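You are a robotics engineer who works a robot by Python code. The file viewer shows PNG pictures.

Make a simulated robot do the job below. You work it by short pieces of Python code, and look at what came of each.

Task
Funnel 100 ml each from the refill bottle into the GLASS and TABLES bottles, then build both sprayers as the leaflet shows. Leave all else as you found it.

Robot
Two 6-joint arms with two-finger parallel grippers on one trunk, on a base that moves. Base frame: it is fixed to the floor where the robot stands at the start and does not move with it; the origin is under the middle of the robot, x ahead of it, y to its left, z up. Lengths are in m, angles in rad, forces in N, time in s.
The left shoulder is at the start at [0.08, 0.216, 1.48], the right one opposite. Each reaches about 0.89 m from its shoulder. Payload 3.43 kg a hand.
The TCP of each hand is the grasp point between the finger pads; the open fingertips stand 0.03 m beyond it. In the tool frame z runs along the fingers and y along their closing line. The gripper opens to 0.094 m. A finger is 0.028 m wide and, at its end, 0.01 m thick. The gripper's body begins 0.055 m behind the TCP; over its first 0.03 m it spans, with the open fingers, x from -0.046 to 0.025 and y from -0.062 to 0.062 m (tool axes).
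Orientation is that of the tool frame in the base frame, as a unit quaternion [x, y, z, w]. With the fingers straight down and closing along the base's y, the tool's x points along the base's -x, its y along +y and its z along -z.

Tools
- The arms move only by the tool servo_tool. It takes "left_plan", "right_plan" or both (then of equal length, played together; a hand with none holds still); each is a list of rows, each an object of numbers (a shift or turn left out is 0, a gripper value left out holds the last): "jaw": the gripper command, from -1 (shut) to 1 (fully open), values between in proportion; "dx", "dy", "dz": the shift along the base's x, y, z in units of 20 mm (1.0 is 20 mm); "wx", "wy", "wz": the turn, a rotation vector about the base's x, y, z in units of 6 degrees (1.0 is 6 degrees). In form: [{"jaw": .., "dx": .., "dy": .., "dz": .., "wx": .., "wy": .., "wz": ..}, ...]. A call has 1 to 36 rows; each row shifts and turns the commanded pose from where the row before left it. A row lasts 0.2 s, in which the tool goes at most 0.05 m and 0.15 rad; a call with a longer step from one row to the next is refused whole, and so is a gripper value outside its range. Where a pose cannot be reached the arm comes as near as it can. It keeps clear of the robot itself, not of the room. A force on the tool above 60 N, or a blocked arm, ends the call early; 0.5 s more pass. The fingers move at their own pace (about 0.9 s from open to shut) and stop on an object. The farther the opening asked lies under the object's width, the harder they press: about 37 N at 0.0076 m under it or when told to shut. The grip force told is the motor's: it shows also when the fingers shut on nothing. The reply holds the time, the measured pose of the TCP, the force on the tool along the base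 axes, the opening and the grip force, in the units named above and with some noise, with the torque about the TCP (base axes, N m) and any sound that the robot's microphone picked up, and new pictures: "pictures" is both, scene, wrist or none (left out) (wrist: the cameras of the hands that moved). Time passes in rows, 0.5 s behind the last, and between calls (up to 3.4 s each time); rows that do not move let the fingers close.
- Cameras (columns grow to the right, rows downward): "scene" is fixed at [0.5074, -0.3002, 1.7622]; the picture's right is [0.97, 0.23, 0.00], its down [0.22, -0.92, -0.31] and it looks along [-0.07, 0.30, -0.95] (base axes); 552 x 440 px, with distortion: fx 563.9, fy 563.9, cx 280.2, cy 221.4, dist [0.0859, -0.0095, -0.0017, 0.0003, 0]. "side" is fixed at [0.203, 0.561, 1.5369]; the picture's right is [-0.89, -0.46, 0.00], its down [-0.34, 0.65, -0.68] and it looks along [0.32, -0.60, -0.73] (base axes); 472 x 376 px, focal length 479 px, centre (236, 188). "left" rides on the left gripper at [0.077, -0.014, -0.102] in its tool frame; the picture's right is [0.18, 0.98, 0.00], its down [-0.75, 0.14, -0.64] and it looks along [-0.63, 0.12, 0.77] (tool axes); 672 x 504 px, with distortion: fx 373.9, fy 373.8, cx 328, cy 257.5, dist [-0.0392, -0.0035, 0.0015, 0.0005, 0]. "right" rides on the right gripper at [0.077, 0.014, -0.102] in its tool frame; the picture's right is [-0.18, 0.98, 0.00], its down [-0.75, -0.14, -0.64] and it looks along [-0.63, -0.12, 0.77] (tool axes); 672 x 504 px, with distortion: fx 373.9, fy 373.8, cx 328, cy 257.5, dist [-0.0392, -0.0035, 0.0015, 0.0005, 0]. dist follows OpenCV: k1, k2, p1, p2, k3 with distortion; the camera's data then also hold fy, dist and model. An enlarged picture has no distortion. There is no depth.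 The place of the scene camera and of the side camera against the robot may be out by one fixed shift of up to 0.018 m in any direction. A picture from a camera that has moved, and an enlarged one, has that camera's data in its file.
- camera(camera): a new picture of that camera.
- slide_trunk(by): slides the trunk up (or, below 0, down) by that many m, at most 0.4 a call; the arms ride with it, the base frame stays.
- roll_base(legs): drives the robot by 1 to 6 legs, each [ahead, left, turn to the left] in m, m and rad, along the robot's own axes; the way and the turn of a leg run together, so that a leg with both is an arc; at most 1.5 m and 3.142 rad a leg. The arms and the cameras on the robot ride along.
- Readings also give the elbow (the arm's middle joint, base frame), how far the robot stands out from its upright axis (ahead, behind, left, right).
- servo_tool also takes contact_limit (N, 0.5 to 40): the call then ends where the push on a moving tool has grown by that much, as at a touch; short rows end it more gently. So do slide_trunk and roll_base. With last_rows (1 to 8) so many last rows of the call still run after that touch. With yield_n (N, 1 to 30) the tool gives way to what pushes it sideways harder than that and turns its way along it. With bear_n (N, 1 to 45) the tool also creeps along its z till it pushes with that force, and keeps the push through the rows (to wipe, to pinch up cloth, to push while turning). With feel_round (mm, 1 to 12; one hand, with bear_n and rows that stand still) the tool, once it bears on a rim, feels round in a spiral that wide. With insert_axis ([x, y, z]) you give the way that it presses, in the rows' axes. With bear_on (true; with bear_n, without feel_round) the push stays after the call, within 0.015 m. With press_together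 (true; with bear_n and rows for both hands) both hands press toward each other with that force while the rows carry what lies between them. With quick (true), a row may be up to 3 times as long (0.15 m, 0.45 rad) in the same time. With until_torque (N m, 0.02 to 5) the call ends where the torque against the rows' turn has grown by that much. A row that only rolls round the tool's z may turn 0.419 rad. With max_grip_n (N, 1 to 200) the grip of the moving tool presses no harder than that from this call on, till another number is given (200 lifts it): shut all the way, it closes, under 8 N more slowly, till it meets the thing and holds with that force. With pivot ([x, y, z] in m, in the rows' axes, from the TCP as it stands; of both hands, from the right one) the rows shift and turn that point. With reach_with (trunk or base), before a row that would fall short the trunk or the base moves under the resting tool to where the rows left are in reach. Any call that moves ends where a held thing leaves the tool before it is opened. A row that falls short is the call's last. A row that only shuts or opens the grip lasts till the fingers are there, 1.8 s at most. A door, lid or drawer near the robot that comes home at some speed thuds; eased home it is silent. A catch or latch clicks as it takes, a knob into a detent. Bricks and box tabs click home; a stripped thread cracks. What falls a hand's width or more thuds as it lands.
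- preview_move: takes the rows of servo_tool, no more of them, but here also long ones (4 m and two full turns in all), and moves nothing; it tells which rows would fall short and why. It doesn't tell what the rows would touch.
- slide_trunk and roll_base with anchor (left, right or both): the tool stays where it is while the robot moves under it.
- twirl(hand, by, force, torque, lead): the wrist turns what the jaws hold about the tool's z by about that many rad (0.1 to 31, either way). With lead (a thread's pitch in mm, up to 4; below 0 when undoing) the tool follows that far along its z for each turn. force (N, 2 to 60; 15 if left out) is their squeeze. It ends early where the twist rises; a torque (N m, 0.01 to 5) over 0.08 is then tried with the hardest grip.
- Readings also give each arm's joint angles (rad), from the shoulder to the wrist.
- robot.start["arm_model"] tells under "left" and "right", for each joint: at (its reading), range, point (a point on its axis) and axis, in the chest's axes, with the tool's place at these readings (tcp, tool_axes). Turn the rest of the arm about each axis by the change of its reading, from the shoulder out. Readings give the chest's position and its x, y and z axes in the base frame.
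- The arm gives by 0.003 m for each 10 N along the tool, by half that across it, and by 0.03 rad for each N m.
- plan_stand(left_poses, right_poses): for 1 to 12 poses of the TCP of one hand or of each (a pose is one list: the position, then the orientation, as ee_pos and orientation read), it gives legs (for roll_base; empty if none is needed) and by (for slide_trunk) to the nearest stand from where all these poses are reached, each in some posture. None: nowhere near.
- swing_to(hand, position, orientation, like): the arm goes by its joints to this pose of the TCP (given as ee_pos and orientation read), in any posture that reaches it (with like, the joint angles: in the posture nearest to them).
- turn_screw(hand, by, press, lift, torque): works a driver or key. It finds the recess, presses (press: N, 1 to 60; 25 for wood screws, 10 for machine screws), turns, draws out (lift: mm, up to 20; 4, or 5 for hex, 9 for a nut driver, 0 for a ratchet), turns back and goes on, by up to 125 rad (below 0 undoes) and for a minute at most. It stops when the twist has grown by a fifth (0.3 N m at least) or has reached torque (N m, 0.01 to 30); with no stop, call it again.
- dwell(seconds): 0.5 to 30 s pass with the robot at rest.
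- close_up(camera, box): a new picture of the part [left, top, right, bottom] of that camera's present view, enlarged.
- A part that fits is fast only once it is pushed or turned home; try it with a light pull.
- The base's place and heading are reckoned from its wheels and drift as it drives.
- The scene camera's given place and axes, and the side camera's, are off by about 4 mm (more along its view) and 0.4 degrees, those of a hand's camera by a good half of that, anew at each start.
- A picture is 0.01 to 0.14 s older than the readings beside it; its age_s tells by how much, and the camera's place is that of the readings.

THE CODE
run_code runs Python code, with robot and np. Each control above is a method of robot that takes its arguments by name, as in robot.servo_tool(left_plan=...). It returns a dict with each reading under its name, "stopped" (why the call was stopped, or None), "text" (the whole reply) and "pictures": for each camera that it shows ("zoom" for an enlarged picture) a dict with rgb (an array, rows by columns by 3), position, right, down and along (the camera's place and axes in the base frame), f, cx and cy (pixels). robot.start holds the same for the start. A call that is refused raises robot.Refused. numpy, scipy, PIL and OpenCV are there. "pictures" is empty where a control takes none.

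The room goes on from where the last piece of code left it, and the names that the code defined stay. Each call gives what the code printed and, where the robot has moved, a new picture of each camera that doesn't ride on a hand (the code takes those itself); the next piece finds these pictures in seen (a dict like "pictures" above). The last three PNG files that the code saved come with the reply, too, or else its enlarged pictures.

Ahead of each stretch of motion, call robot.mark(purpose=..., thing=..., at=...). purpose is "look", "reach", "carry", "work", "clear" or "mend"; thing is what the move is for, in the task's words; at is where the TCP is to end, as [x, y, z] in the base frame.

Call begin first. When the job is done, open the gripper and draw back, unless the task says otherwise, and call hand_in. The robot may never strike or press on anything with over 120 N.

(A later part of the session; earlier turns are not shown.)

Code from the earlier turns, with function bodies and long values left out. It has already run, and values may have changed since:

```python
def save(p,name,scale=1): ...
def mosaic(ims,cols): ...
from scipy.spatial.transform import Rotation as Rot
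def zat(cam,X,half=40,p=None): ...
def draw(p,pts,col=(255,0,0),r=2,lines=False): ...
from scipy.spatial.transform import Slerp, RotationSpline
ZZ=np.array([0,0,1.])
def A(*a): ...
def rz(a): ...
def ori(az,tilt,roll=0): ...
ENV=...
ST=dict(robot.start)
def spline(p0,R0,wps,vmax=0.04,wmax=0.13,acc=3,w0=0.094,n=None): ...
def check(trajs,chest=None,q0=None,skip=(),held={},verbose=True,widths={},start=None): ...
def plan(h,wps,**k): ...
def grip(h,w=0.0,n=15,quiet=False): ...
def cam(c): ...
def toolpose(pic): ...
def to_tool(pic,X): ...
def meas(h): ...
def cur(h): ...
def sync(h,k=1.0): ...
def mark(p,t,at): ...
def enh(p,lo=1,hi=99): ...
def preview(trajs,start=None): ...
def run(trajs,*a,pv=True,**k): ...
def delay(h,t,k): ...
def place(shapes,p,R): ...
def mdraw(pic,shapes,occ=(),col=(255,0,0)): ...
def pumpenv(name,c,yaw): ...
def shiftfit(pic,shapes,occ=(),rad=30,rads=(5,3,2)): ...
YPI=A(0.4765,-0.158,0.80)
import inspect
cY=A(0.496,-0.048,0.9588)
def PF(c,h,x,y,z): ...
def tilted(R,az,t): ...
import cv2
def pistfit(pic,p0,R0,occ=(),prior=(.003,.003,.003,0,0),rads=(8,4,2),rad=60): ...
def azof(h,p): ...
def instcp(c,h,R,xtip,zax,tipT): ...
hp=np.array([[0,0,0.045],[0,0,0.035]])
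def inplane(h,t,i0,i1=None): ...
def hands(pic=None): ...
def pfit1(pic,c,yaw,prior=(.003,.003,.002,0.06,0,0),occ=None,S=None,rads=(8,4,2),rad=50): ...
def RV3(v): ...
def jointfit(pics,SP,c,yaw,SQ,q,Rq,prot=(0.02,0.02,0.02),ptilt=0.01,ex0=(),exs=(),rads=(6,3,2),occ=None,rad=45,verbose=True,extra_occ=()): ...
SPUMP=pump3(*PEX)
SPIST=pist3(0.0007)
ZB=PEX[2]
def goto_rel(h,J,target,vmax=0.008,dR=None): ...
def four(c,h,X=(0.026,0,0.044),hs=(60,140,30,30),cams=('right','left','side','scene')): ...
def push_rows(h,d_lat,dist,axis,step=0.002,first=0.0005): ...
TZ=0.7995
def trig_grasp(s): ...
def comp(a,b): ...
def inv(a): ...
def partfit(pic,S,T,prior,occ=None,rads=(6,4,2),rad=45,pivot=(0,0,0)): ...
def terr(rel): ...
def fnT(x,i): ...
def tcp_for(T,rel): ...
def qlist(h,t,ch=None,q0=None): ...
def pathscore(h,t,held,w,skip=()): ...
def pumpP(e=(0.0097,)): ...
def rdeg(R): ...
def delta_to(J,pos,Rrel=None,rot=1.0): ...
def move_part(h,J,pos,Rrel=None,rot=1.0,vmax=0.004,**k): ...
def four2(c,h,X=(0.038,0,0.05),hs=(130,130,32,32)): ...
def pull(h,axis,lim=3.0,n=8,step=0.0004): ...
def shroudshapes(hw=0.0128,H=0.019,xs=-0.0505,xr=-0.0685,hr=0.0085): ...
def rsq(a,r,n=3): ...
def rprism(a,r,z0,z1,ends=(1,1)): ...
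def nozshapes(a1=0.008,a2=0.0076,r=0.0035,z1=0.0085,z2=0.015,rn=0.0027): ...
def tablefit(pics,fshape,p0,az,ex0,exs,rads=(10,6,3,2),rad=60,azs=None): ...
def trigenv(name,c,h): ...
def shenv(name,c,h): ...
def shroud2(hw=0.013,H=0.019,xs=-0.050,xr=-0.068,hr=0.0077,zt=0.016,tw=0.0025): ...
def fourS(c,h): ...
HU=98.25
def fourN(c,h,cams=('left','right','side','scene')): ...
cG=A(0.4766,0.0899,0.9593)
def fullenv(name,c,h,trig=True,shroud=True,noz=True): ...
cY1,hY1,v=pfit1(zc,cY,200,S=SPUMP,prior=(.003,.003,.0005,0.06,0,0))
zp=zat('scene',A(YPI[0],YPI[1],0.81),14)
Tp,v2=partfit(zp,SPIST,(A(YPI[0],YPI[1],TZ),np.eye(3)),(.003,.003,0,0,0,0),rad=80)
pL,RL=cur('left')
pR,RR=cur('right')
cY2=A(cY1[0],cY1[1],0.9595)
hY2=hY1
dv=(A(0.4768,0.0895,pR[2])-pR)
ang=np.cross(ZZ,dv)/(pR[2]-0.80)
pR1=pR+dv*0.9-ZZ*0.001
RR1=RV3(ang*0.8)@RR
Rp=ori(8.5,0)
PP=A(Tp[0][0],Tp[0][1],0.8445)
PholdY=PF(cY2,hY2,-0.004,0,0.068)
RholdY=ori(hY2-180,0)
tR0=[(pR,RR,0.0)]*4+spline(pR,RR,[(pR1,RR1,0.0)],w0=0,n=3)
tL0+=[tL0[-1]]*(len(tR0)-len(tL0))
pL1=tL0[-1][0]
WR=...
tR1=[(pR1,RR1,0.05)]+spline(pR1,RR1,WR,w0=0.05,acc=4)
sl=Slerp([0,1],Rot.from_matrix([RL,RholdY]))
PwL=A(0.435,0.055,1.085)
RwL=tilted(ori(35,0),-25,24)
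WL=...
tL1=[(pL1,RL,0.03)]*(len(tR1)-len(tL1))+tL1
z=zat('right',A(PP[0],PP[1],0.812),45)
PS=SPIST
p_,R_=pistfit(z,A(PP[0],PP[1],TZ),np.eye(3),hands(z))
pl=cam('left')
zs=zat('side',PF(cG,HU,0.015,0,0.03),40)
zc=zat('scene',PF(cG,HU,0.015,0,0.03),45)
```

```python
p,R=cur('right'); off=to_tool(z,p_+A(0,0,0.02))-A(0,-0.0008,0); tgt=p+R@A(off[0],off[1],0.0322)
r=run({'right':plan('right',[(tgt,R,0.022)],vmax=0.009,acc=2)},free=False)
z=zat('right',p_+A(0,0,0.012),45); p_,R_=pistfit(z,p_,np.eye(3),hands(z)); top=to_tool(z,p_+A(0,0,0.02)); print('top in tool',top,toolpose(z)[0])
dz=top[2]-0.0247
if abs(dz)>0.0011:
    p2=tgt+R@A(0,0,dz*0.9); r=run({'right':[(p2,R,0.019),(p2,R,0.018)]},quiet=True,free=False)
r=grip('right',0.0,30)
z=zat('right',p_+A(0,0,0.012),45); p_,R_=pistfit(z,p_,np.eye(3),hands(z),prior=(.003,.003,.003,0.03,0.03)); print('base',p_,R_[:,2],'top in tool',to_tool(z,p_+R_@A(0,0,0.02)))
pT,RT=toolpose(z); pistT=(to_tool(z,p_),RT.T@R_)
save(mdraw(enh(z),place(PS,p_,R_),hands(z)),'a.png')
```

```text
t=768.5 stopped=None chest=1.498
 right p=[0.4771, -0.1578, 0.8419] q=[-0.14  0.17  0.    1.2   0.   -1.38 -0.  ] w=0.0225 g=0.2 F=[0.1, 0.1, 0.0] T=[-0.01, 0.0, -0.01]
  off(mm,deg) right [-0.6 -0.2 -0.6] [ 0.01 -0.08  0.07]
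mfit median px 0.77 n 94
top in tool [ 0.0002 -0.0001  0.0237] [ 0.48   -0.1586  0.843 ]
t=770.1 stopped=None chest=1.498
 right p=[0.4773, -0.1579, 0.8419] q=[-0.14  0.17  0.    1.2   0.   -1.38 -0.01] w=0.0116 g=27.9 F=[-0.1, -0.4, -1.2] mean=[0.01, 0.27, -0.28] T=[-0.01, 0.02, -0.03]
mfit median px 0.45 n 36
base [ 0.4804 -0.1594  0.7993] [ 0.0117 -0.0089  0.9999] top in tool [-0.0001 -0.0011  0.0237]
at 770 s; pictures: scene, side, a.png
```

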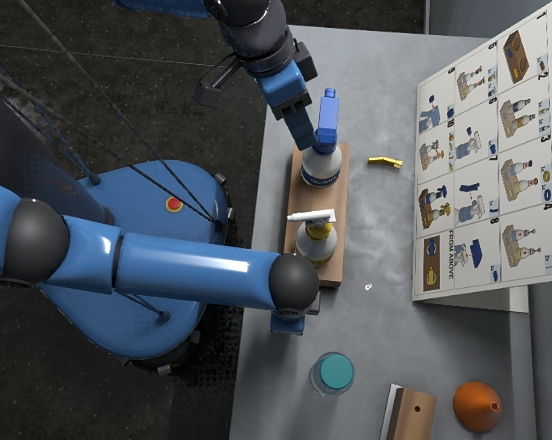

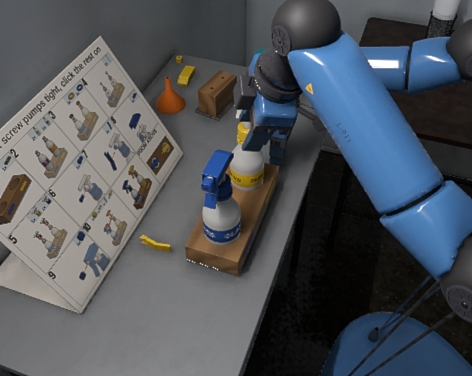

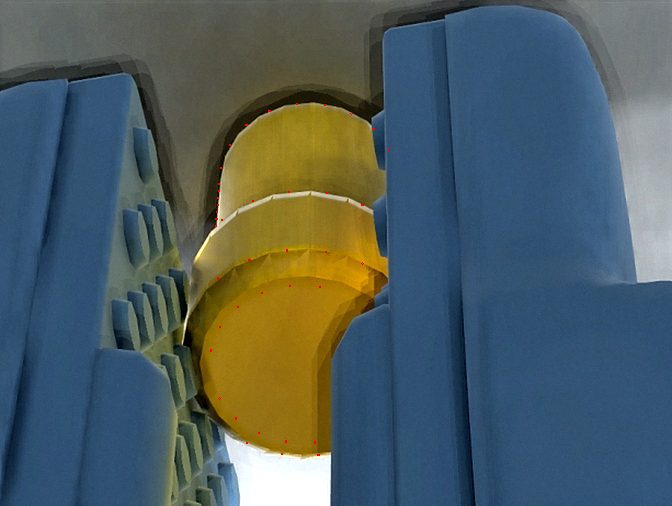

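```python
ENV.pop('ypiston',None); hY3=180+azof('right',cY2); print(hY3)
RinsY=ori(hY3-180,90); tipT=A(pistT[0][0],0,0.0437); Ppre=instcp(cY2,hY3,RinsY,0.043,ZB,tipT)
PholdY=PF(cY2,hY3,-0.004,0,0.069); RholdY=ori(hY3-180,0)
p0,R0=cur('right'); pl0,Rl0=cur('left')
W=[(p0+A(-0.004,-0.002,0.045),ori(8.5,3),0)]
for P_,tl in ((A(0.445,-0.145,0.945),32),(A(0.405,-0.112,0.985),68)): W.append((P_,ori(azof('right',P_),tl),0))
W+=[(Ppre-0.012*RinsY[:,2]+A(0,-0.003,-0.001),ori(hY3-180.5,87),0),(Ppre,RinsY,0)]
tR=spline(p0,R0,W,w0=0,vmax=0.035,wmax=0.125,acc=3); tR=inplane('right',tR,2,len(tR)-1)
tL=spline(pl0,Rl0,[(PholdY+A(-0.006,0.015,0.046),tilted(rz(3)@RholdY,-30,8),0.04),(PholdY,RholdY,0.034)],w0=0.04,vmax=0.022,acc=3)
tL=delay('left',tL,len(tR)-len(tL))
q,st=check({'left':tL,'right':tR},widths={'right':0.011},held={'right':hp},skip=('table',)); print(len(tR))
print(preview({'left':tL,'right':tR}))
```

```text
201.9320762106107
rows 16 {'left': {'err': 0.0, 'dq': 0.13, 'marg': 0.11, 'err_i': 15, 'dq_i': 12, 'j': (5, 12)}, 'right': {'err': 0.0, 'dq': 0.22, 'marg': 0.55, 'err_i': 15, 'dq_i': 12, 'j': (5, 1)}} armarm (0.0467, 'leftfinger', 'rightfinger', 15)
  near: [('l', 'ypump3', 0.0063, 'finger', 14), ('l', 'ypump2', 0.0083, 'finger', 13), ('r', 'ypump2', 0.0085, 'finger', 15), ('l', 'ypump', 0.016, 'finger', 15), ('r', 'Tbody', 0.0182, 'body', 0), ('r', 'ypump3', 0.0197, 'held', 15), ('l', 'Tneck', 0.0197, 'finger', 15)]
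  q: {'left': array([-0.56,  0.42,  0.  ,  1.43,  0.  , -1.85,  0.94]), 'right': array([-0.38, -0.44,  0.  ,  1.62, -0.02,  0.39,  0.02])}
16
every row is in reach
at 774 s; pictures: scene, side
```

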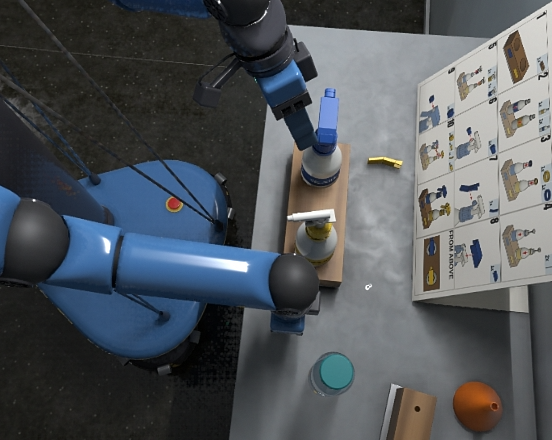

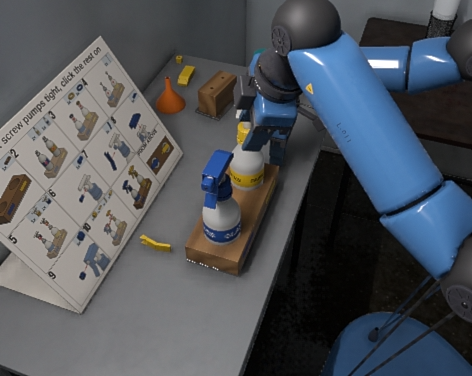

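```python
tL=spline(pl0,Rl0,[(PholdY+A(-0.004,0.010,0.048),tilted(rz(2)@RholdY,-30,7),0.046),(PholdY,RholdY,0.038)],w0=0.04,vmax=0.02,acc=3)
tL=delay('left',tL,len(tR)-len(tL))
mark('carry','yellow piston',Ppre)
r=run({'left':tL,'right':tR})
zl2=zat('left',PF(cY2,hY2,0.015,0,0.055),150)
c1,h1,v1=pfit1(zl2,cY2,hY2,S=SPUMP); e=to_tool(zl2,PF(c1,hY3,-0.004,0,0.049)); print(c1,h1,'plate centre in tool',e)
p,R=cur('left'); p2=p+R@A(0,e[1]+0.0004,min(0,e[2]-0.0175))
if abs(e[1])<0.004:
    r=run({'left':[(p2,R,0.03),(p2,R,0.026),(p2,R,0.0)]},free=False,max_grip_n=200)
    pics=four(cY2,hY3,X=(0.03,0,0.044),hs=(60,140,32,32))
    pm,Rm=meas('right')
    J=jointfit(pics,SPUMP,cY2,hY3,SPIST,pm+Rm@tipT,Rm@pistT[1]); print(J['Rrel'][:,2]); save(mosaic(J['views'],2),'a.png')
```

```text
t=778.4 stopped=None chest=1.498
 left p=[0.4997, -0.0485, 1.0296] q=[-0.56  0.42  0.    1.44  0.   -1.86  0.94] w=0.0385 g=0.1 F=[-0.4, -0.3, -0.7] T=[0.0, -0.03, 0.01]
 right p=[0.4156, -0.081, 0.9976] q=[-0.38 -0.45  0.    1.63 -0.01  0.39  0.01] w=0.0116 g=28.0 F=[0.1, 0.0, -0.2] T=[-0.01, 0.01, -0.02]
  off(mm,deg) left [-0.5 -0.7  1.1] [ 0.09  0.13 -0.26]
  off(mm,deg) right [-0.4  0.7 -1.3] [-0.14 -0.11 -0.09]
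mfit median px 0.46 n 230
[ 0.4981 -0.0496  0.9596] 200.10009405187196 plate centre in tool [-0.0018  0.0011  0.0195]
t=781.3 stopped=None chest=1.498
 left p=[0.5001, -0.0464, 1.0291] q=[-0.56  0.42  0.    1.44  0.   -1.86  0.94] w=0.0186 g=36.7 F=[-0.6, 0.0, -0.5] mean=[-0.28, 0.07, 0.08] T=[0.01, 0.02, -0.01]
  off(mm,deg) left [0.6 0.2 0.3] [ 0.06  0.09 -0.07]
first rel [-2.3 -2.7 -0.3] [np.float64(0.27), np.float64(0.11), np.float64(0.02), np.float64(0.15)] pic shifts [[-0.4, 0.6, 0.4], [0.4, 0.9, 0.3], [0.1, 0.3, -0.3], [-0.3, -0.2, -0.0]]
mfit median px 0.50 n 829
pump [ 0.4968 -0.0485  0.9603] 202.2 up [-0.0028 -0.0013  1.    ] | part in pump frame mm [46.23  0.82 37.67] extras []
[0.9999 0.0123 0.0056]
at 782 s; pictures: scene, side, a.png
```

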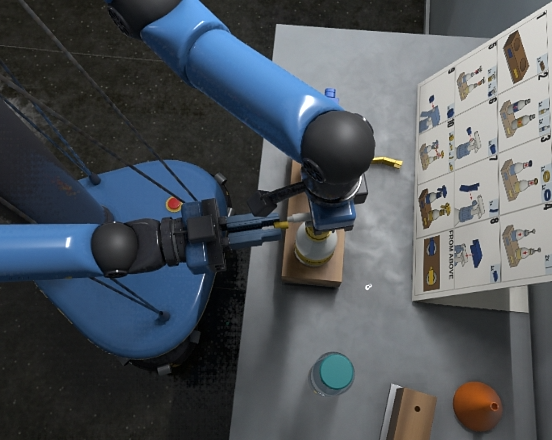

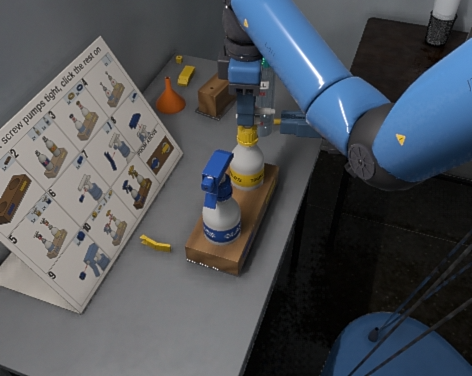

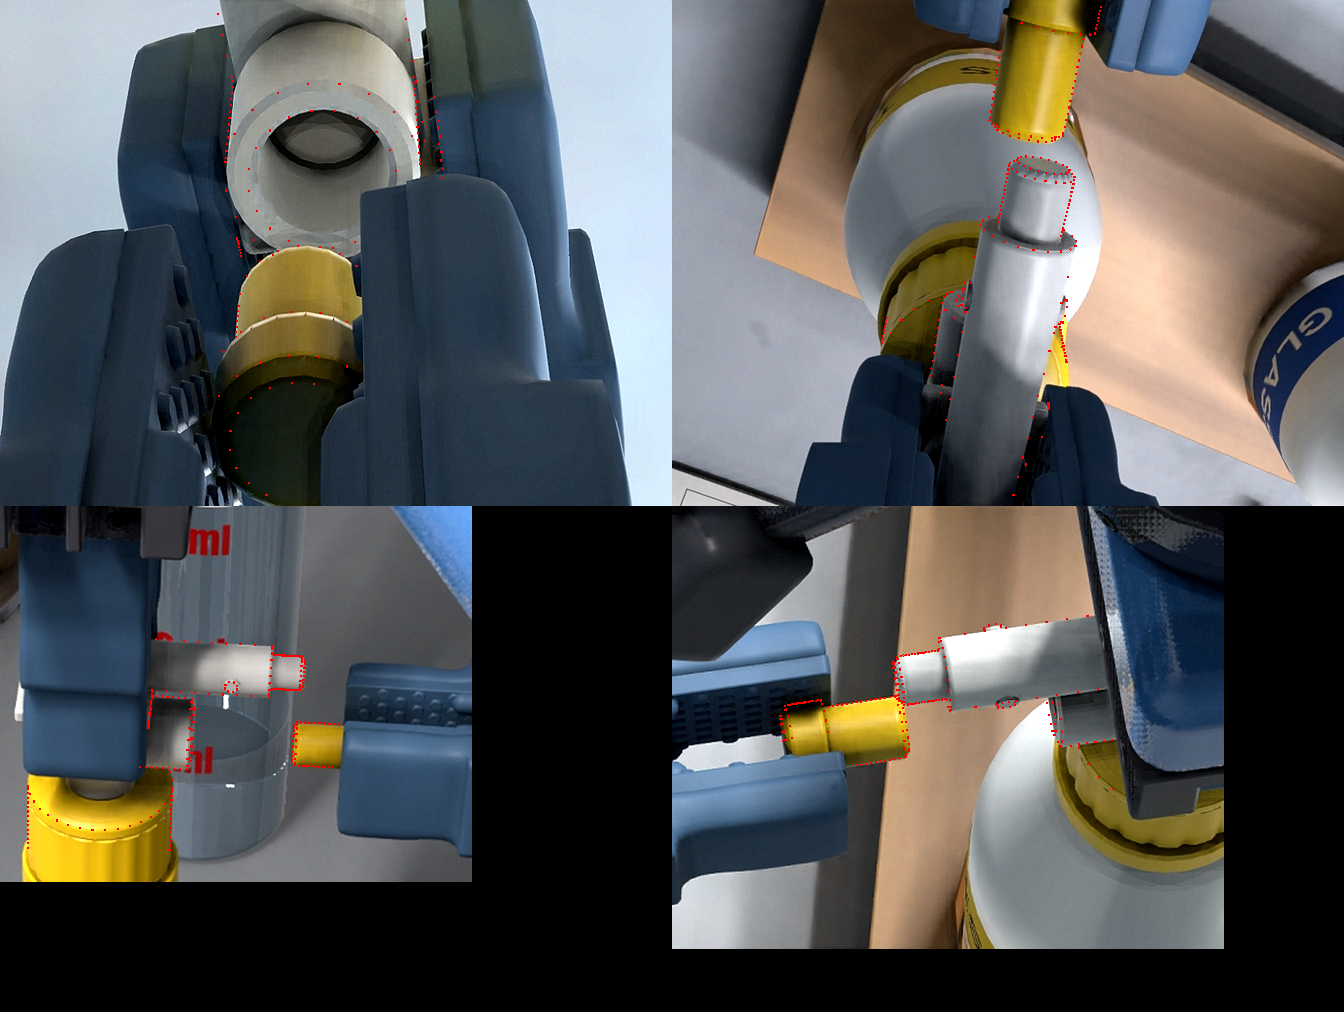

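```python
Xw=J['q']+J['Rq']@A(0,0,0.012); za=zat('scene',Xw,14); zb_=zat('side',Xw,12); out=[]
for z_,i in((za,3),(zb_,2)):
    d,_=shiftfit(z_,place(SPIST,J['q'],J['Rq']),hands(z_),rad=40); qq=J['q']+d
    im=enh(z_)
    for s_,col in((0.012,(255,0,0)),(0.013,(0,255,0)),(0.014,(0,128,255))):
        pts=[qq+J['Rc']@A(s_,sy*y_,z__) for sy in(1,-1) for y_ in(0.0058,0.008,0.010,0.012) for z__ in(0.014,)]+[qq+J['Rc']@A(s_,sy*0.0058,z__) for sy in(1,-1) for z__ in(-0.014,-0.007,0,0.007)]
        im=draw(im,pts,col=col,r=1)
    out.append(cv2.resize(im['rgb'],None,fx=1.7,fy=1.7,interpolation=cv2.INTER_CUBIC))
save(mosaic(out,2),'a.png'); print(to_tool(pics[0],J['q']+J['x'][12:15]))
```

```text
[ 0.0013 -0.0004  0.0415]
at 786 s; pictures: a.png
```

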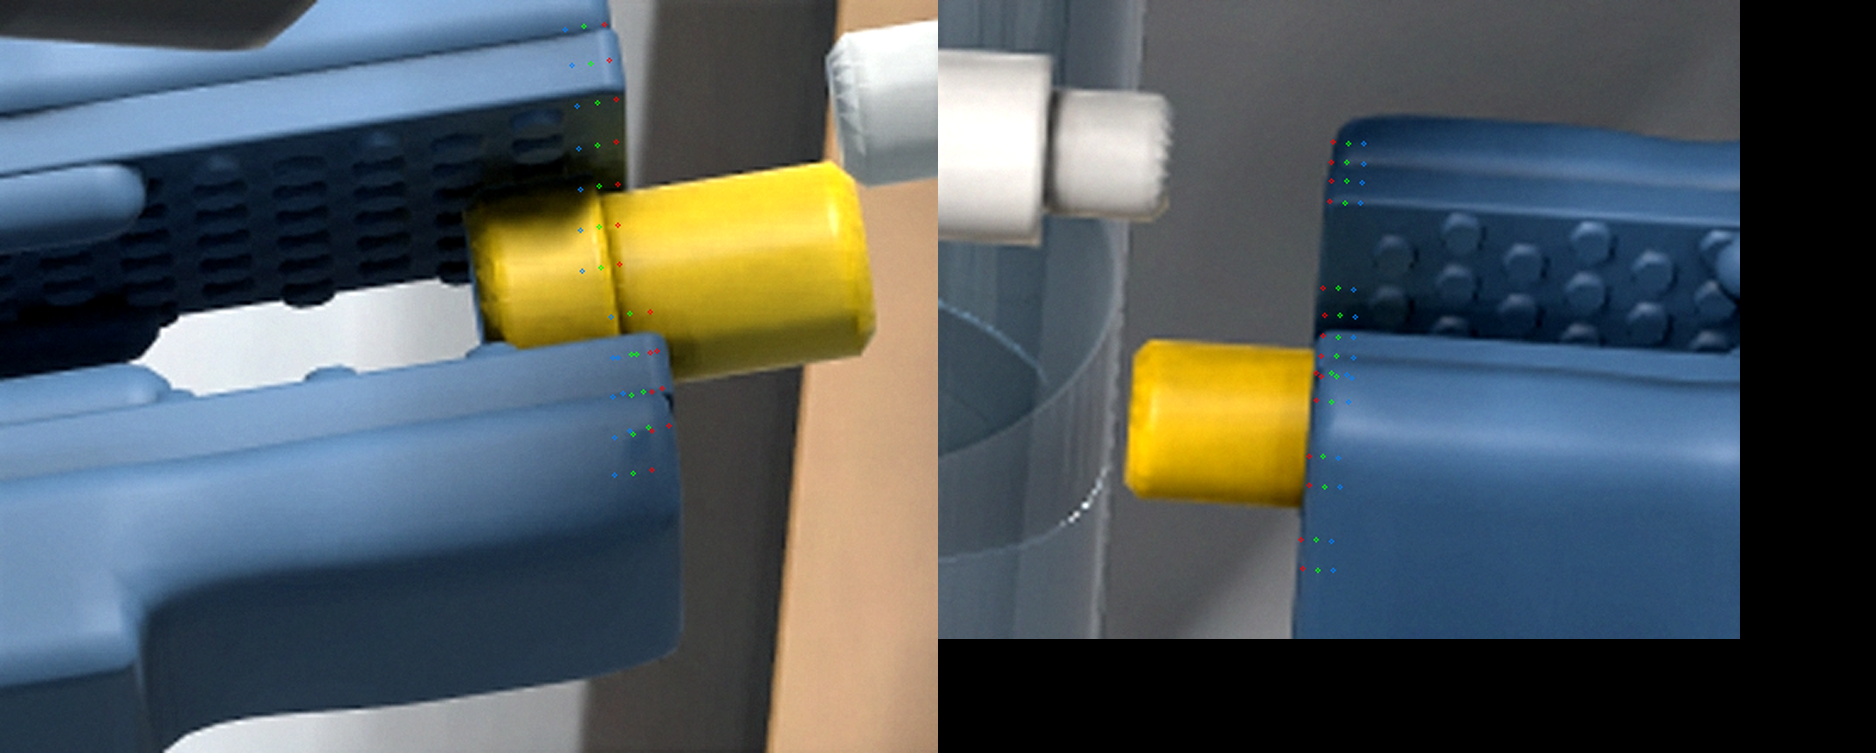

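```python
t,d=goto_rel('right',J,(0.0252,0,ZB-0.0002),vmax=0.007)
r=run({'right':t},free=False)
pics=four(J['c'],J['yaw'])
J=jointfit([pics[0],pics[2],pics[3]],SPUMP,J['c'],J['yaw'],SPIST,J['q']+d,J['Rq'],rad=30); save(mosaic(J['views'],2),'a.png')
e=A(0,0,ZB)-J['rel']*A(0,1,1); print('err',e*1000)
if np.linalg.norm(e)<0.0013:
    ax=-J['Rc'][:,0]; pm0=meas('right')[0]; plm0=meas('left')[0]
    mark('work','yellow piston',cur('right')[0]+0.015*ax)
    t=push_rows('right',J['Rc']@e*0.8,J['rel'][0]-0.0104+0.009,ax)
    r=run({'right':t+[t[-1]]},contact_limit=12,free=False); print(ST['left_force'],'adv',(meas('right')[0]-pm0)@ax,'left moved',(meas('left')[0]-plm0)@ax)
    Xw=PF(J['c'],J['yaw'],0.024,0,0.04); save(mosaic([enh(zat(k,Xw,s_))['rgb'] for k,s_ in(('right',50),('side',14),('scene',16))],2),'b.png')
```

```text
t=791.2 stopped=None chest=1.498
 right p=[0.4354, -0.0726, 0.9994] q=[-0.38 -0.4   0.    1.6  -0.    0.36 -0.  ] w=0.0116 g=28.1 F=[-0.5, 0.3, 0.2] T=[0.04, -0.02, 0.01]
  off(mm,deg) right [ 0.3  0.2 -0.7] [-0.28 -0.03  0.11]
first rel [ 0.  -0.3  0.2] [np.float64(0.17), np.float64(0.18), np.float64(0.08)] pic shifts [[0.6, -2.0, -0.2], [-0.4, 0.4, -0.6], [-0.7, -0.9, -0.3]]
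mfit median px 0.50 n 525
pump [ 0.497  -0.0489  0.9604] 201.91 up [-0.0037 -0.0095  0.9999] | part in pump frame mm [25.51  0.46 39.32] extras []
err [ 0.     -0.4596  0.037 ]
t=795.7 stopped=stopped in row 14 (right hand): the force on the tool changed by as much as was asked; the commanded pose now lies on the row's line, as far along as the tool got chest=1.498
 right p=[0.4501, -0.0659, 0.9997] q=[-0.39 -0.36  0.    1.58  0.02  0.35 -0.02] w=0.0116 g=28.0 F=[-0.6, -1.0, -0.6] T=[0.02, 0.01, 0.0]
 stopped in row 14 (right hand): the force on the tool changed by as much as was asked; the commanded pose now lies on the row's line, as far along as the tool got
  off(mm,deg) right [-7.2 -2.5 -0.6] [-0.05  0.1  -0.14]
[-0.4, 1.1, 0.7] adv 0.01613999737749878 left moved 0.0009716221010889047
at 797 s; pictures: scene, side, a.png, b.png
```

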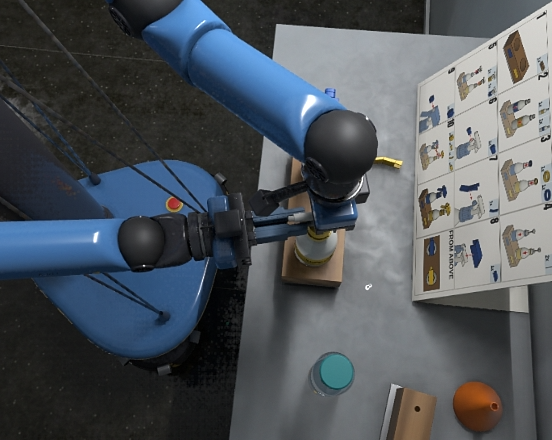

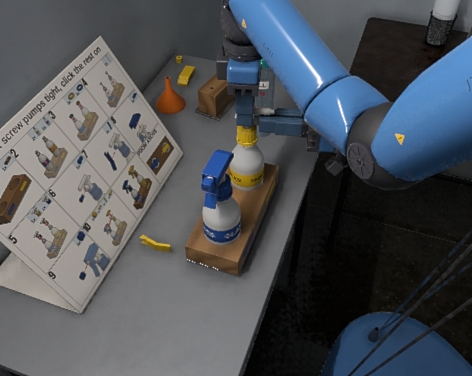

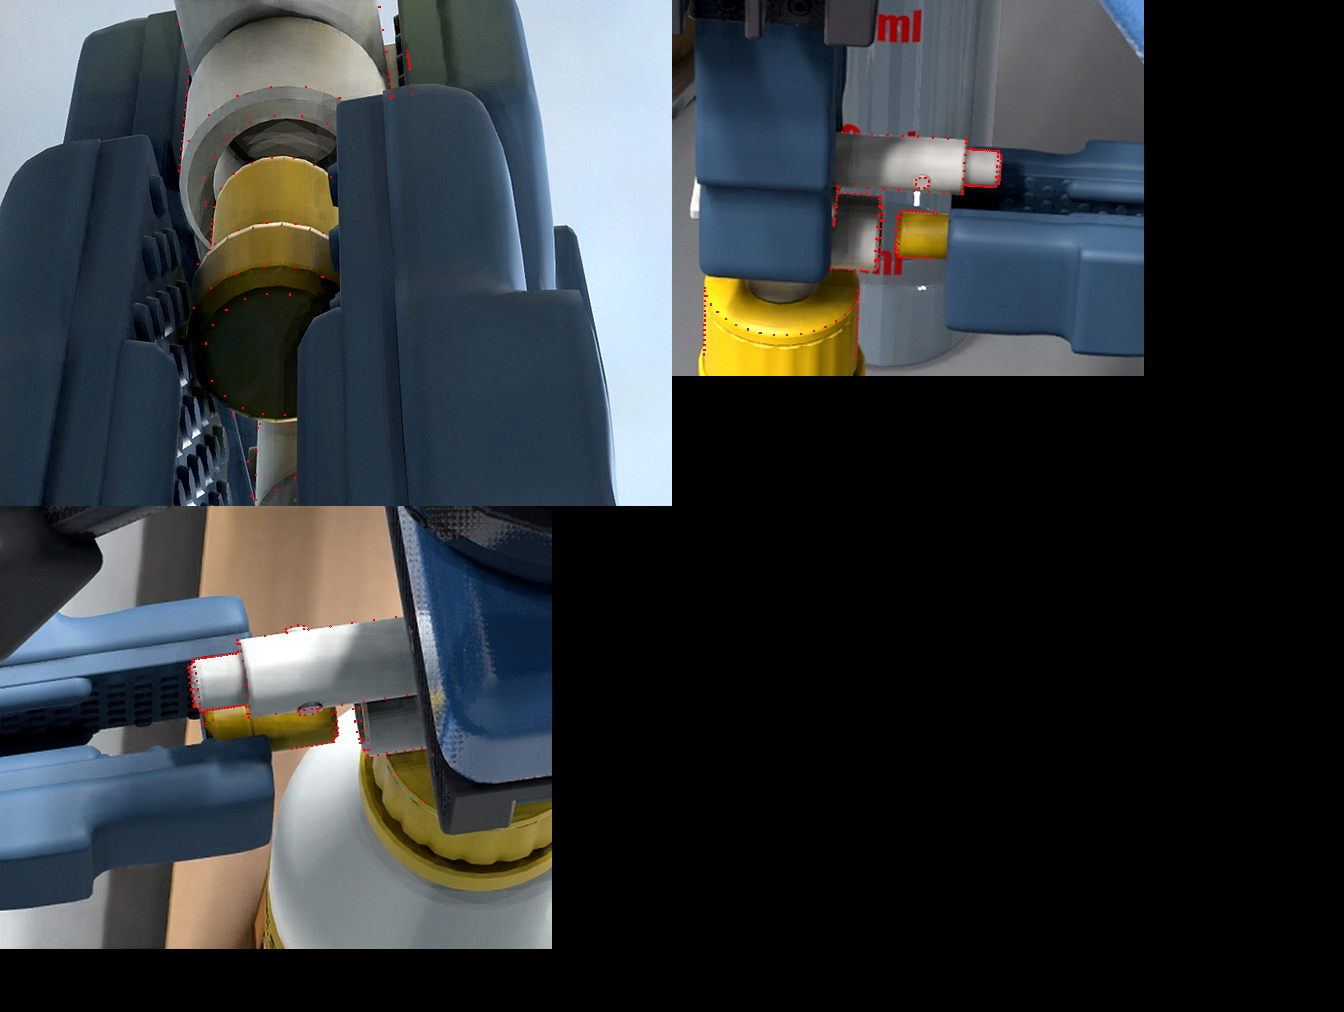

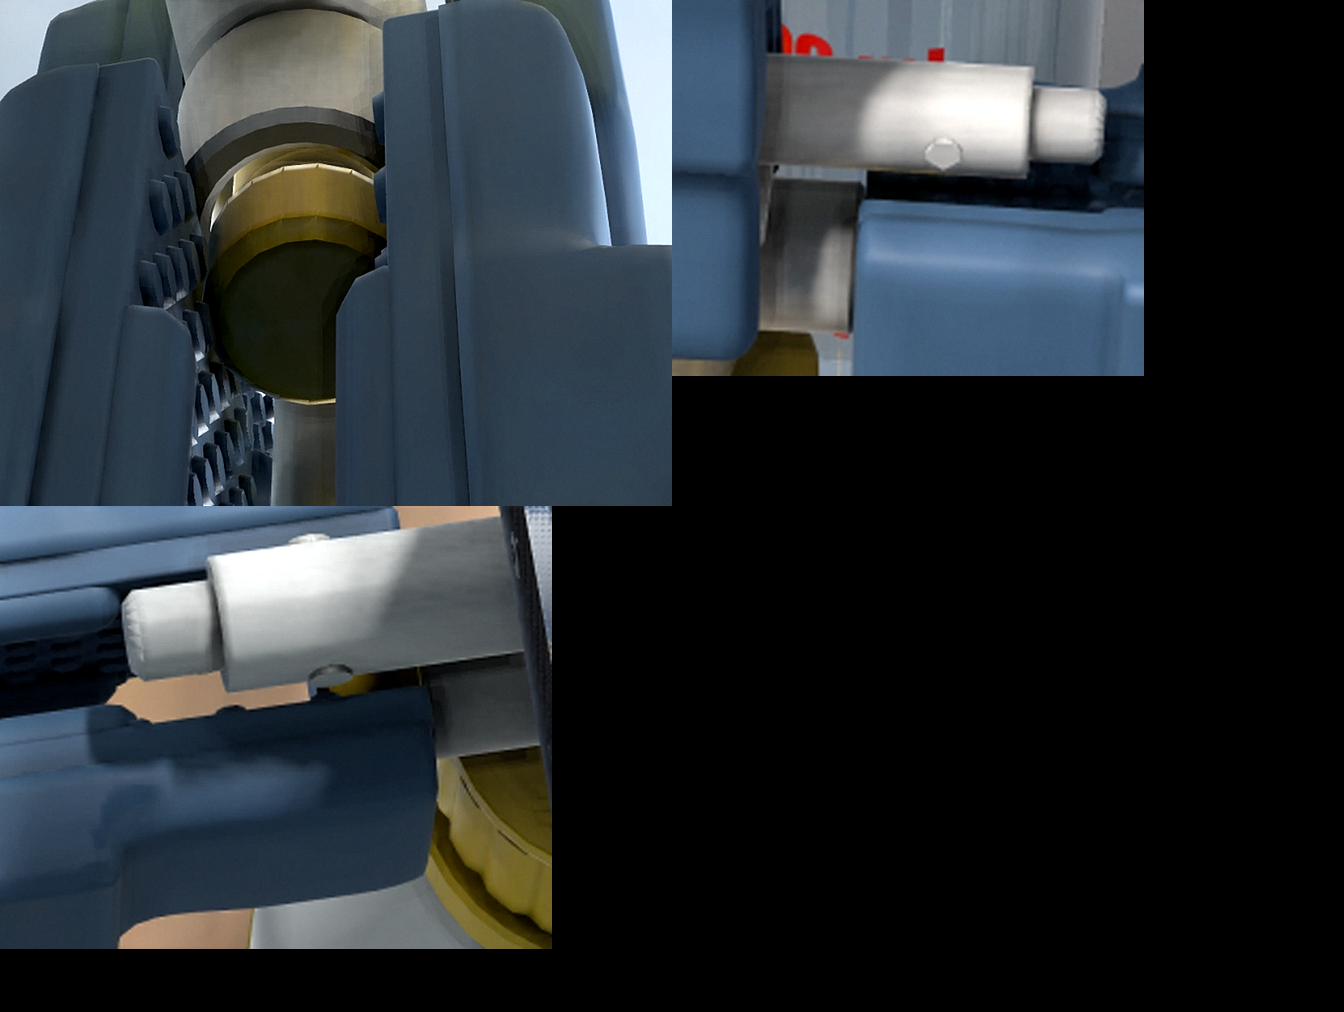

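```python
p,R=cur('right'); print((p-meas('right')[0])@ax); p2=p-0.0032*ax
mark('mend','yellow piston',p2)
r=run({'right':[(p,R,0.0165),(p-0.0016*ax,R,0.0165),(p2,R,0.0165),(p2,R,0.0165),(p2,R,0.0)]},free=False,max_grip_n=28)
Xw=PF(J['c'],J['yaw'],0.024,0,0.04); save(mosaic([enh(zat(k,Xw,s_))['rgb'] for k,s_ in(('right',50),('side',14),('scene',16))],2),'b.png')
```

```text
-4.746817159008949e-05
t=798.8 stopped=None chest=1.498
 right p=[0.4467, -0.0667, 1.0009] q=[-0.39 -0.36  0.    1.59  0.03  0.35 -0.03] w=0.0113 g=26.0 F=[0.4, -0.6, 0.3] mean=[-0.07, -0.17, 0.15] T=[0.02, 0.02, -0.04]
  off(mm,deg) right [-0.5  0.8  0.7] [-0.13  0.08 -0.22]
at 800 s; pictures: scene, side, b.png
```

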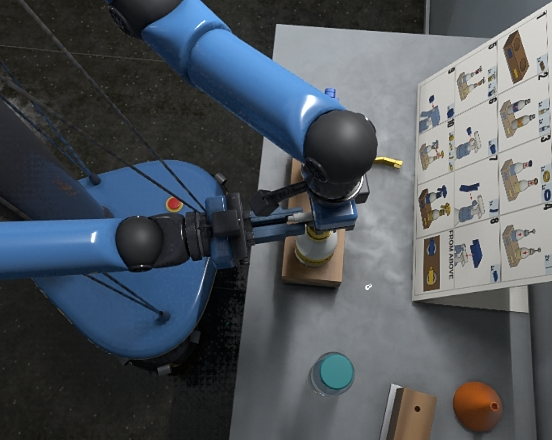

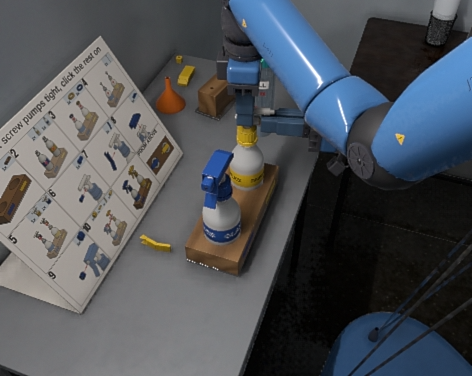

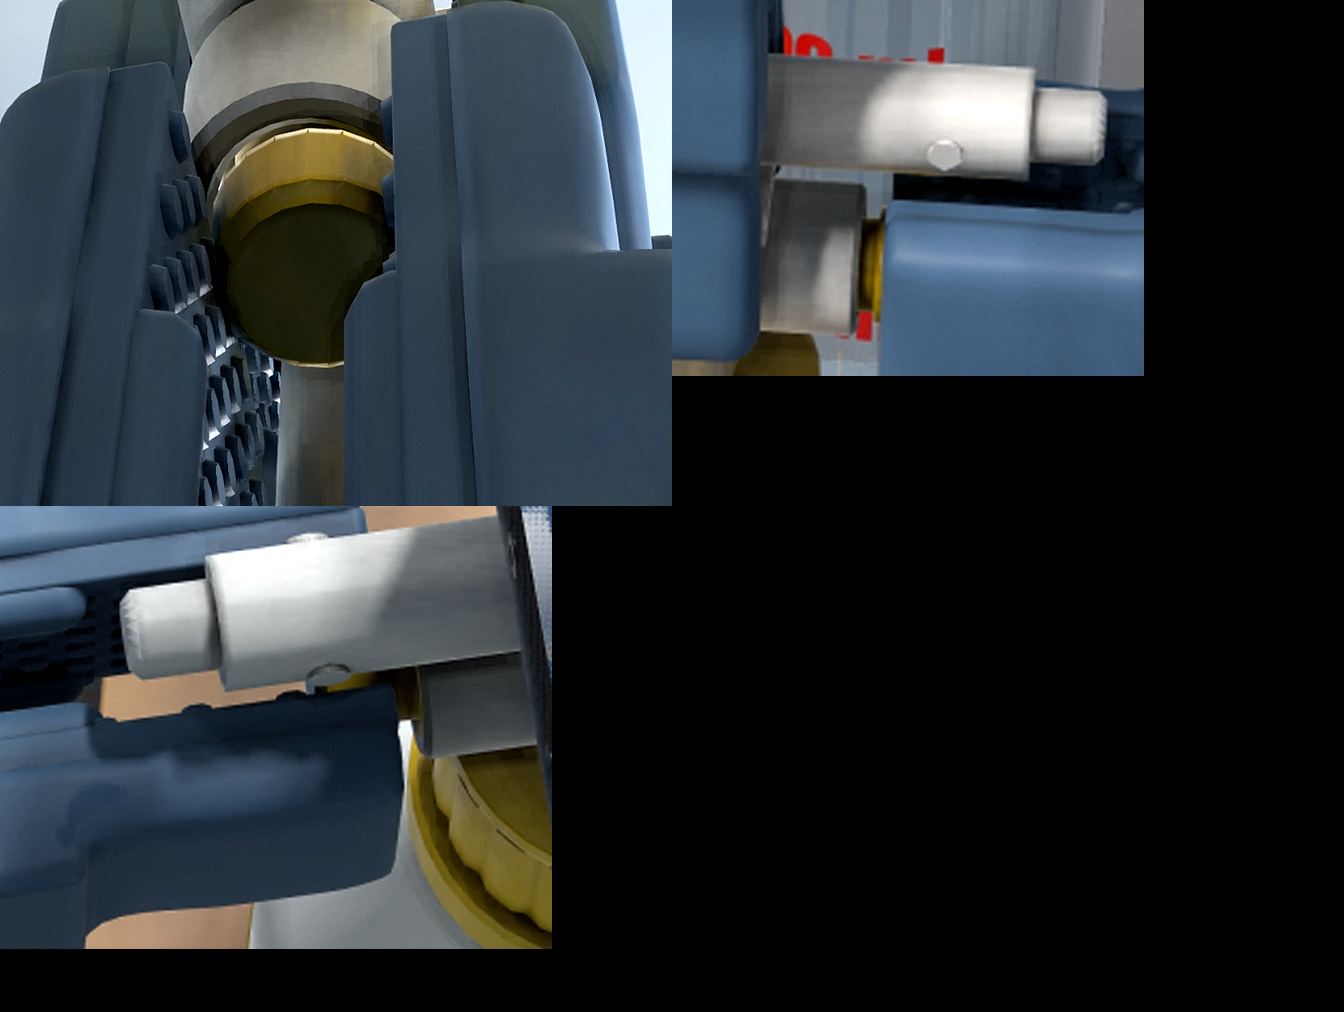

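```python
mark('work','yellow piston',cur('right')[0]+0.002*ax); pm0=meas('right')[0]; plm0=meas('left')[0]
t=push_rows('right',A(0,0,-0.0003),0.012,ax,step=0.0016,first=0.001)
r=run({'right':t+[t[-1]]},contact_limit=13,free=False); print(ST['left_force'],'adv',(meas('right')[0]-pm0)@ax,'left moved',(meas('left')[0]-plm0)@ax)
Xw=PF(J['c'],J['yaw'],0.024,0,0.04); save(mosaic([enh(zat(k,Xw,s_))['rgb'] for k,s_ in(('right',50),('side',14),('scene',16))],2),'b.png')
```

```text
t=801.9 stopped=stopped in row 7 (right hand): the force on the tool changed by as much as was asked; the commanded pose now lies on the row's line, as far along as the tool got chest=1.498
 right p=[0.4512, -0.0656, 1.0003] q=[-0.39 -0.36  0.    1.58  0.02  0.35 -0.02] w=0.0112 g=25.5 F=[0.4, 0.1, 1.2] T=[0.0, -0.05, 0.0]
 stopped in row 7 (right hand): the force on the tool changed by as much as was asked; the commanded pose now lies on the row's line, as far along as the tool got
  off(mm,deg) right [-7.2 -2.6  0.3] [-0.12  0.    0.11]
[-1.2, -1.4, 0.2] adv 0.004581192457396844 left moved 0.002353466573531462
at 803 s; pictures: scene, side, b.png
```

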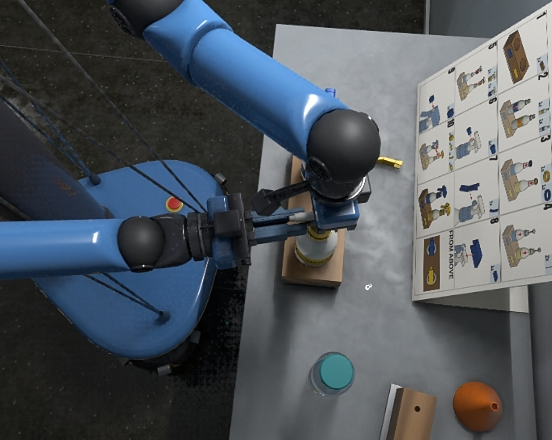

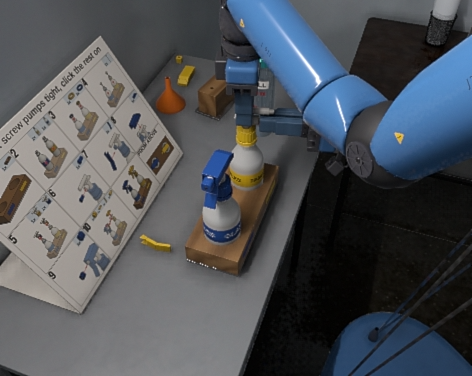

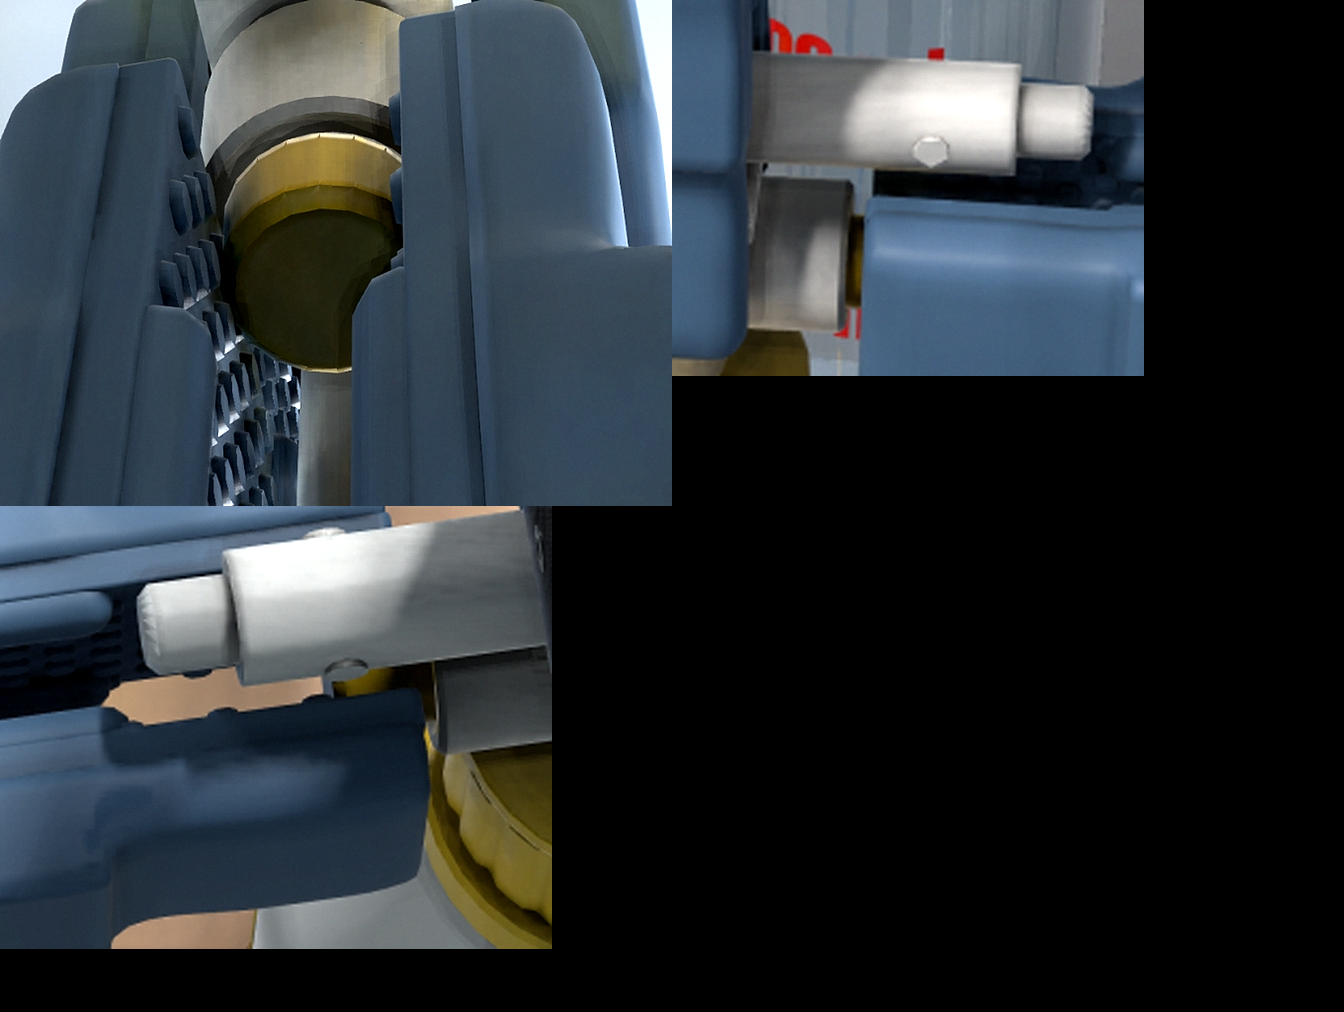

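```python
sync('left'); p,R=cur('right'); pm0=meas('right')[0]
t=[(p-ax*s,R,0.0) for s in list(np.arange(1,7)*0.0005)+[0.0045,0.007,0.010,0.0125,0.014]]
r=run({'right':t},contact_limit=2.8,free=False); out_=-(meas('right')[0]-pm0)@ax; print(ST['left_force'],'out',out_)
pics=four(J['c'],J['yaw'])
try:
    J2=jointfit([pics[0],pics[2],pics[3]],SPUMP,J['c']+0.002*ax,J['yaw'],SPIST,J['c']+J['Rc']@A(0.0098+out_-0.002,0,ZB),J['Rq'],rad=30); print(J2['Rrel'][:,2]); save(mosaic(J2['views'],2),'a.png')
except Exception as e: print(e); save(mosaic([enh(z_)['rgb'] for z_ in pics],2),'a.png')
```

```text
t=808.3 stopped=stopped in row 6 (right hand): the force on the tool changed by as much as was asked; the commanded pose now lies on the row's line, as far along as the tool got chest=1.498
 right p=[0.4486, -0.0651, 0.9998] q=[-0.39 -0.36  0.    1.58  0.03  0.36 -0.03] w=0.0112 g=25.9 F=[0.6, 0.6, 2.3] T=[-0.03, -0.07, 0.01]
 stopped in row 6 (right hand): the force on the tool changed by as much as was asked; the commanded pose now lies on the row's line, as far along as the tool got
  off(mm,deg) right [10.3  6.  -0.1] [ 0.01 -0.22 -0.14]
[-1.6, -0.4, 0.4] out 0.002229113588812074
code122:10: RuntimeWarning: Mean of empty slice.
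  g=np.linalg.norm(gx[vv,uu]*nn[None,:,0,None]+gy[vv,uu]*nn[None,:,1,None],axis=2); sc=np.minimum(g,0.35).mean(1); j=sc.argmax()
numpy/_core/_methods.py:136: RuntimeWarning: invalid value encountered in divide
  ret = um.true_divide(
code122:12: RuntimeWarning: Mean of empty slice.
  c=P[ok].mean(0); u0=PROJ(pic,c); o,d=ray(corr(pic),u0[0]+best[1],u0[1]+best[2])
first rel [nan nan nan] [np.float64(nan), np.float64(nan), np.float64(nan)] pic shifts [[-0.2, 0.4, 0.2], [-0.6, 0.6, -1.0], [-0.8, -0.1, -0.0]]
Points cannot contain NaN
at 809 s; pictures: scene, side, a.png
```

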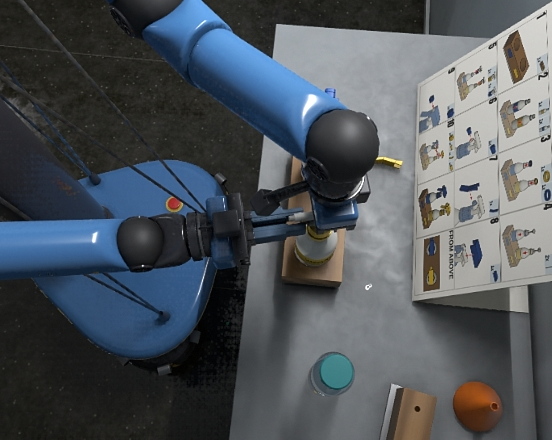

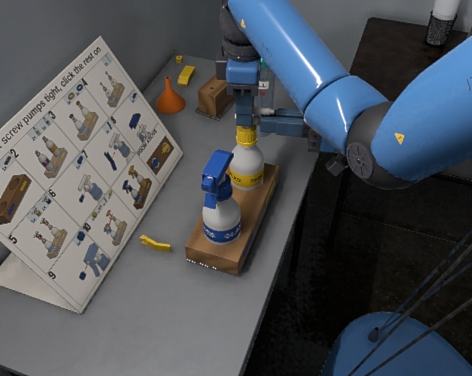

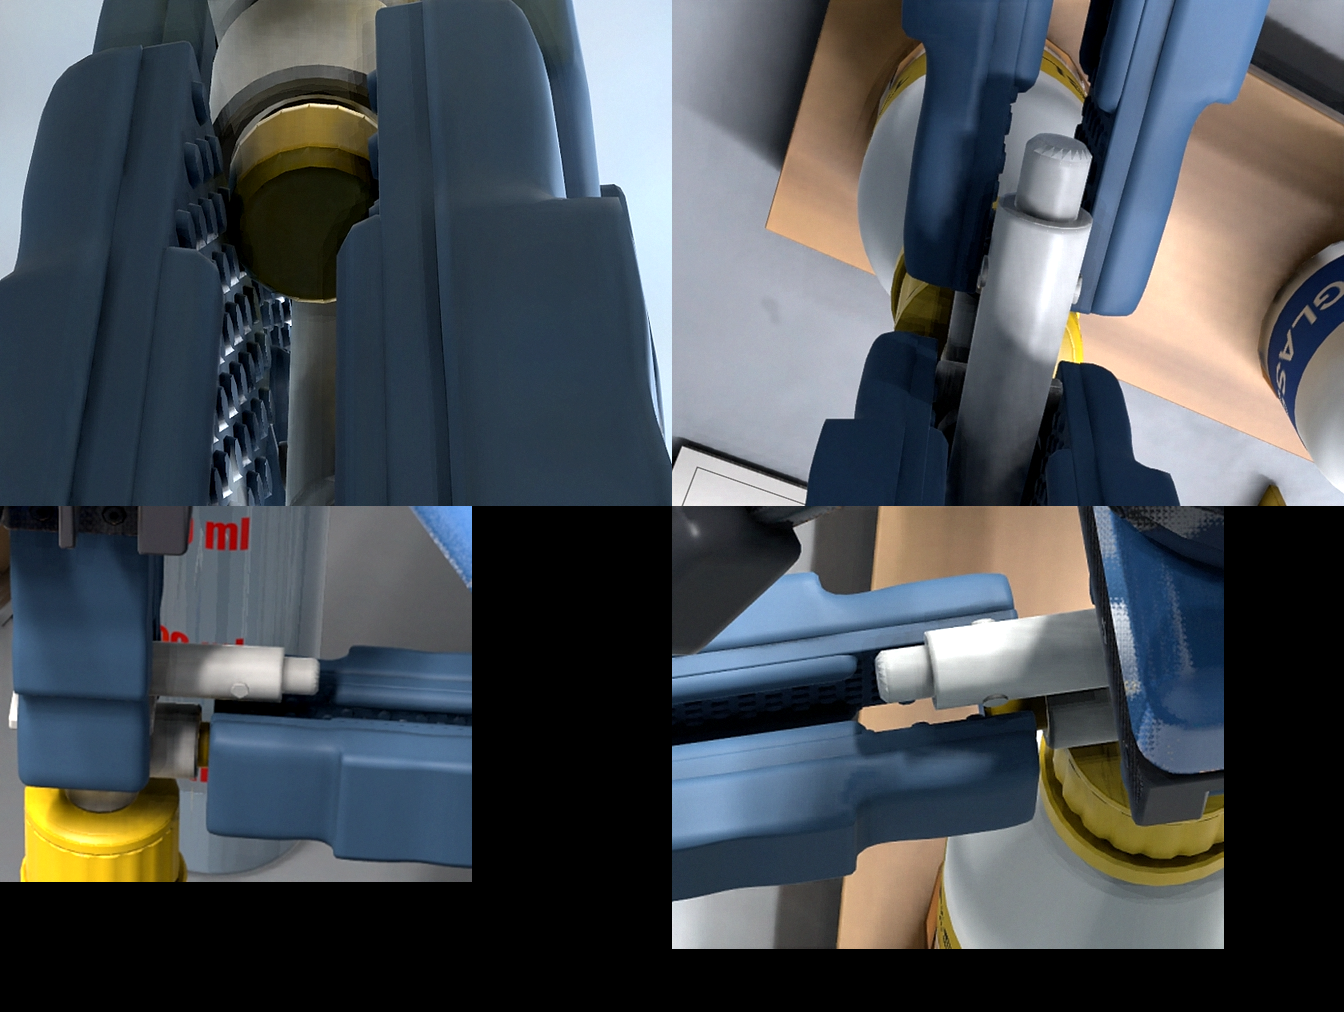

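```python
p,R=cur('right'); pm0=meas('right')[0]; print(p-pm0)
t=[(p-ax*s+ZZ*min(s,0.0004),R,0.0) for s in (0.001,0.003,0.006,0.009,0.012,0.0135)]
mark('mend','yellow piston',t[-1][0])
r=run({'right':t},contact_limit=9,free=False); out_=-(meas('right')[0]-pm0)@ax; print(ST['left_force'],'out',out_)
pics=four(J['c'],J['yaw'])
J2=jointfit([pics[0],pics[2],pics[3]],SPUMP,J['c']+0.001*ax,J['yaw'],SPIST,J['c']+J['Rc']@A(0.0105+out_-0.001,0,ZB),J['Rq'],rad=30,prot=(0.08,0.08,0.08),rads=(8,5,3,2)); print(J2['Rrel'][:,2]); save(mosaic(J2['views'],2),'a.png')
Xw=PF(J['c'],J['yaw'],0.028,0,0.04); save(mosaic([enh(zat(k,Xw,s_))['rgb'] for k,s_ in(('side',14),('scene',16))],2),'b.png')
```

```text
[ 0.0006 -0.0016  0.0001]
t=811.1 stopped=None chest=1.498
 right p=[0.4373, -0.0718, 0.9991] q=[-0.39 -0.39  0.    1.6   0.02  0.36 -0.02] w=0.0112 g=25.0 F=[-0.3, -0.1, 1.1] T=[-0.01, 0.03, 0.01]
  off(mm,deg) right [ 0.6 -0.1 -1.1] [-0.09 -0.16 -0.05]
[-0.5, -1.4, 0.8] out 0.012988366866901272
first rel [-0.4  0.2 -0.8] [np.float64(0.16), np.float64(0.16), np.float64(0.19)] pic shifts [[0.1, 0.0, -0.1], [0.4, 1.1, -1.0], [0.2, 0.2, 0.1]]
mfit median px 0.51 n 517
pump [ 0.4984 -0.0475  0.9609] 201.94 up [ 0.0045 -0.0008  1.    ] | part in pump frame mm [24.05 -0.03 38.27] extras []
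[1.     0.0031 0.0022]
at 816 s; pictures: scene, side, a.png, b.png
```

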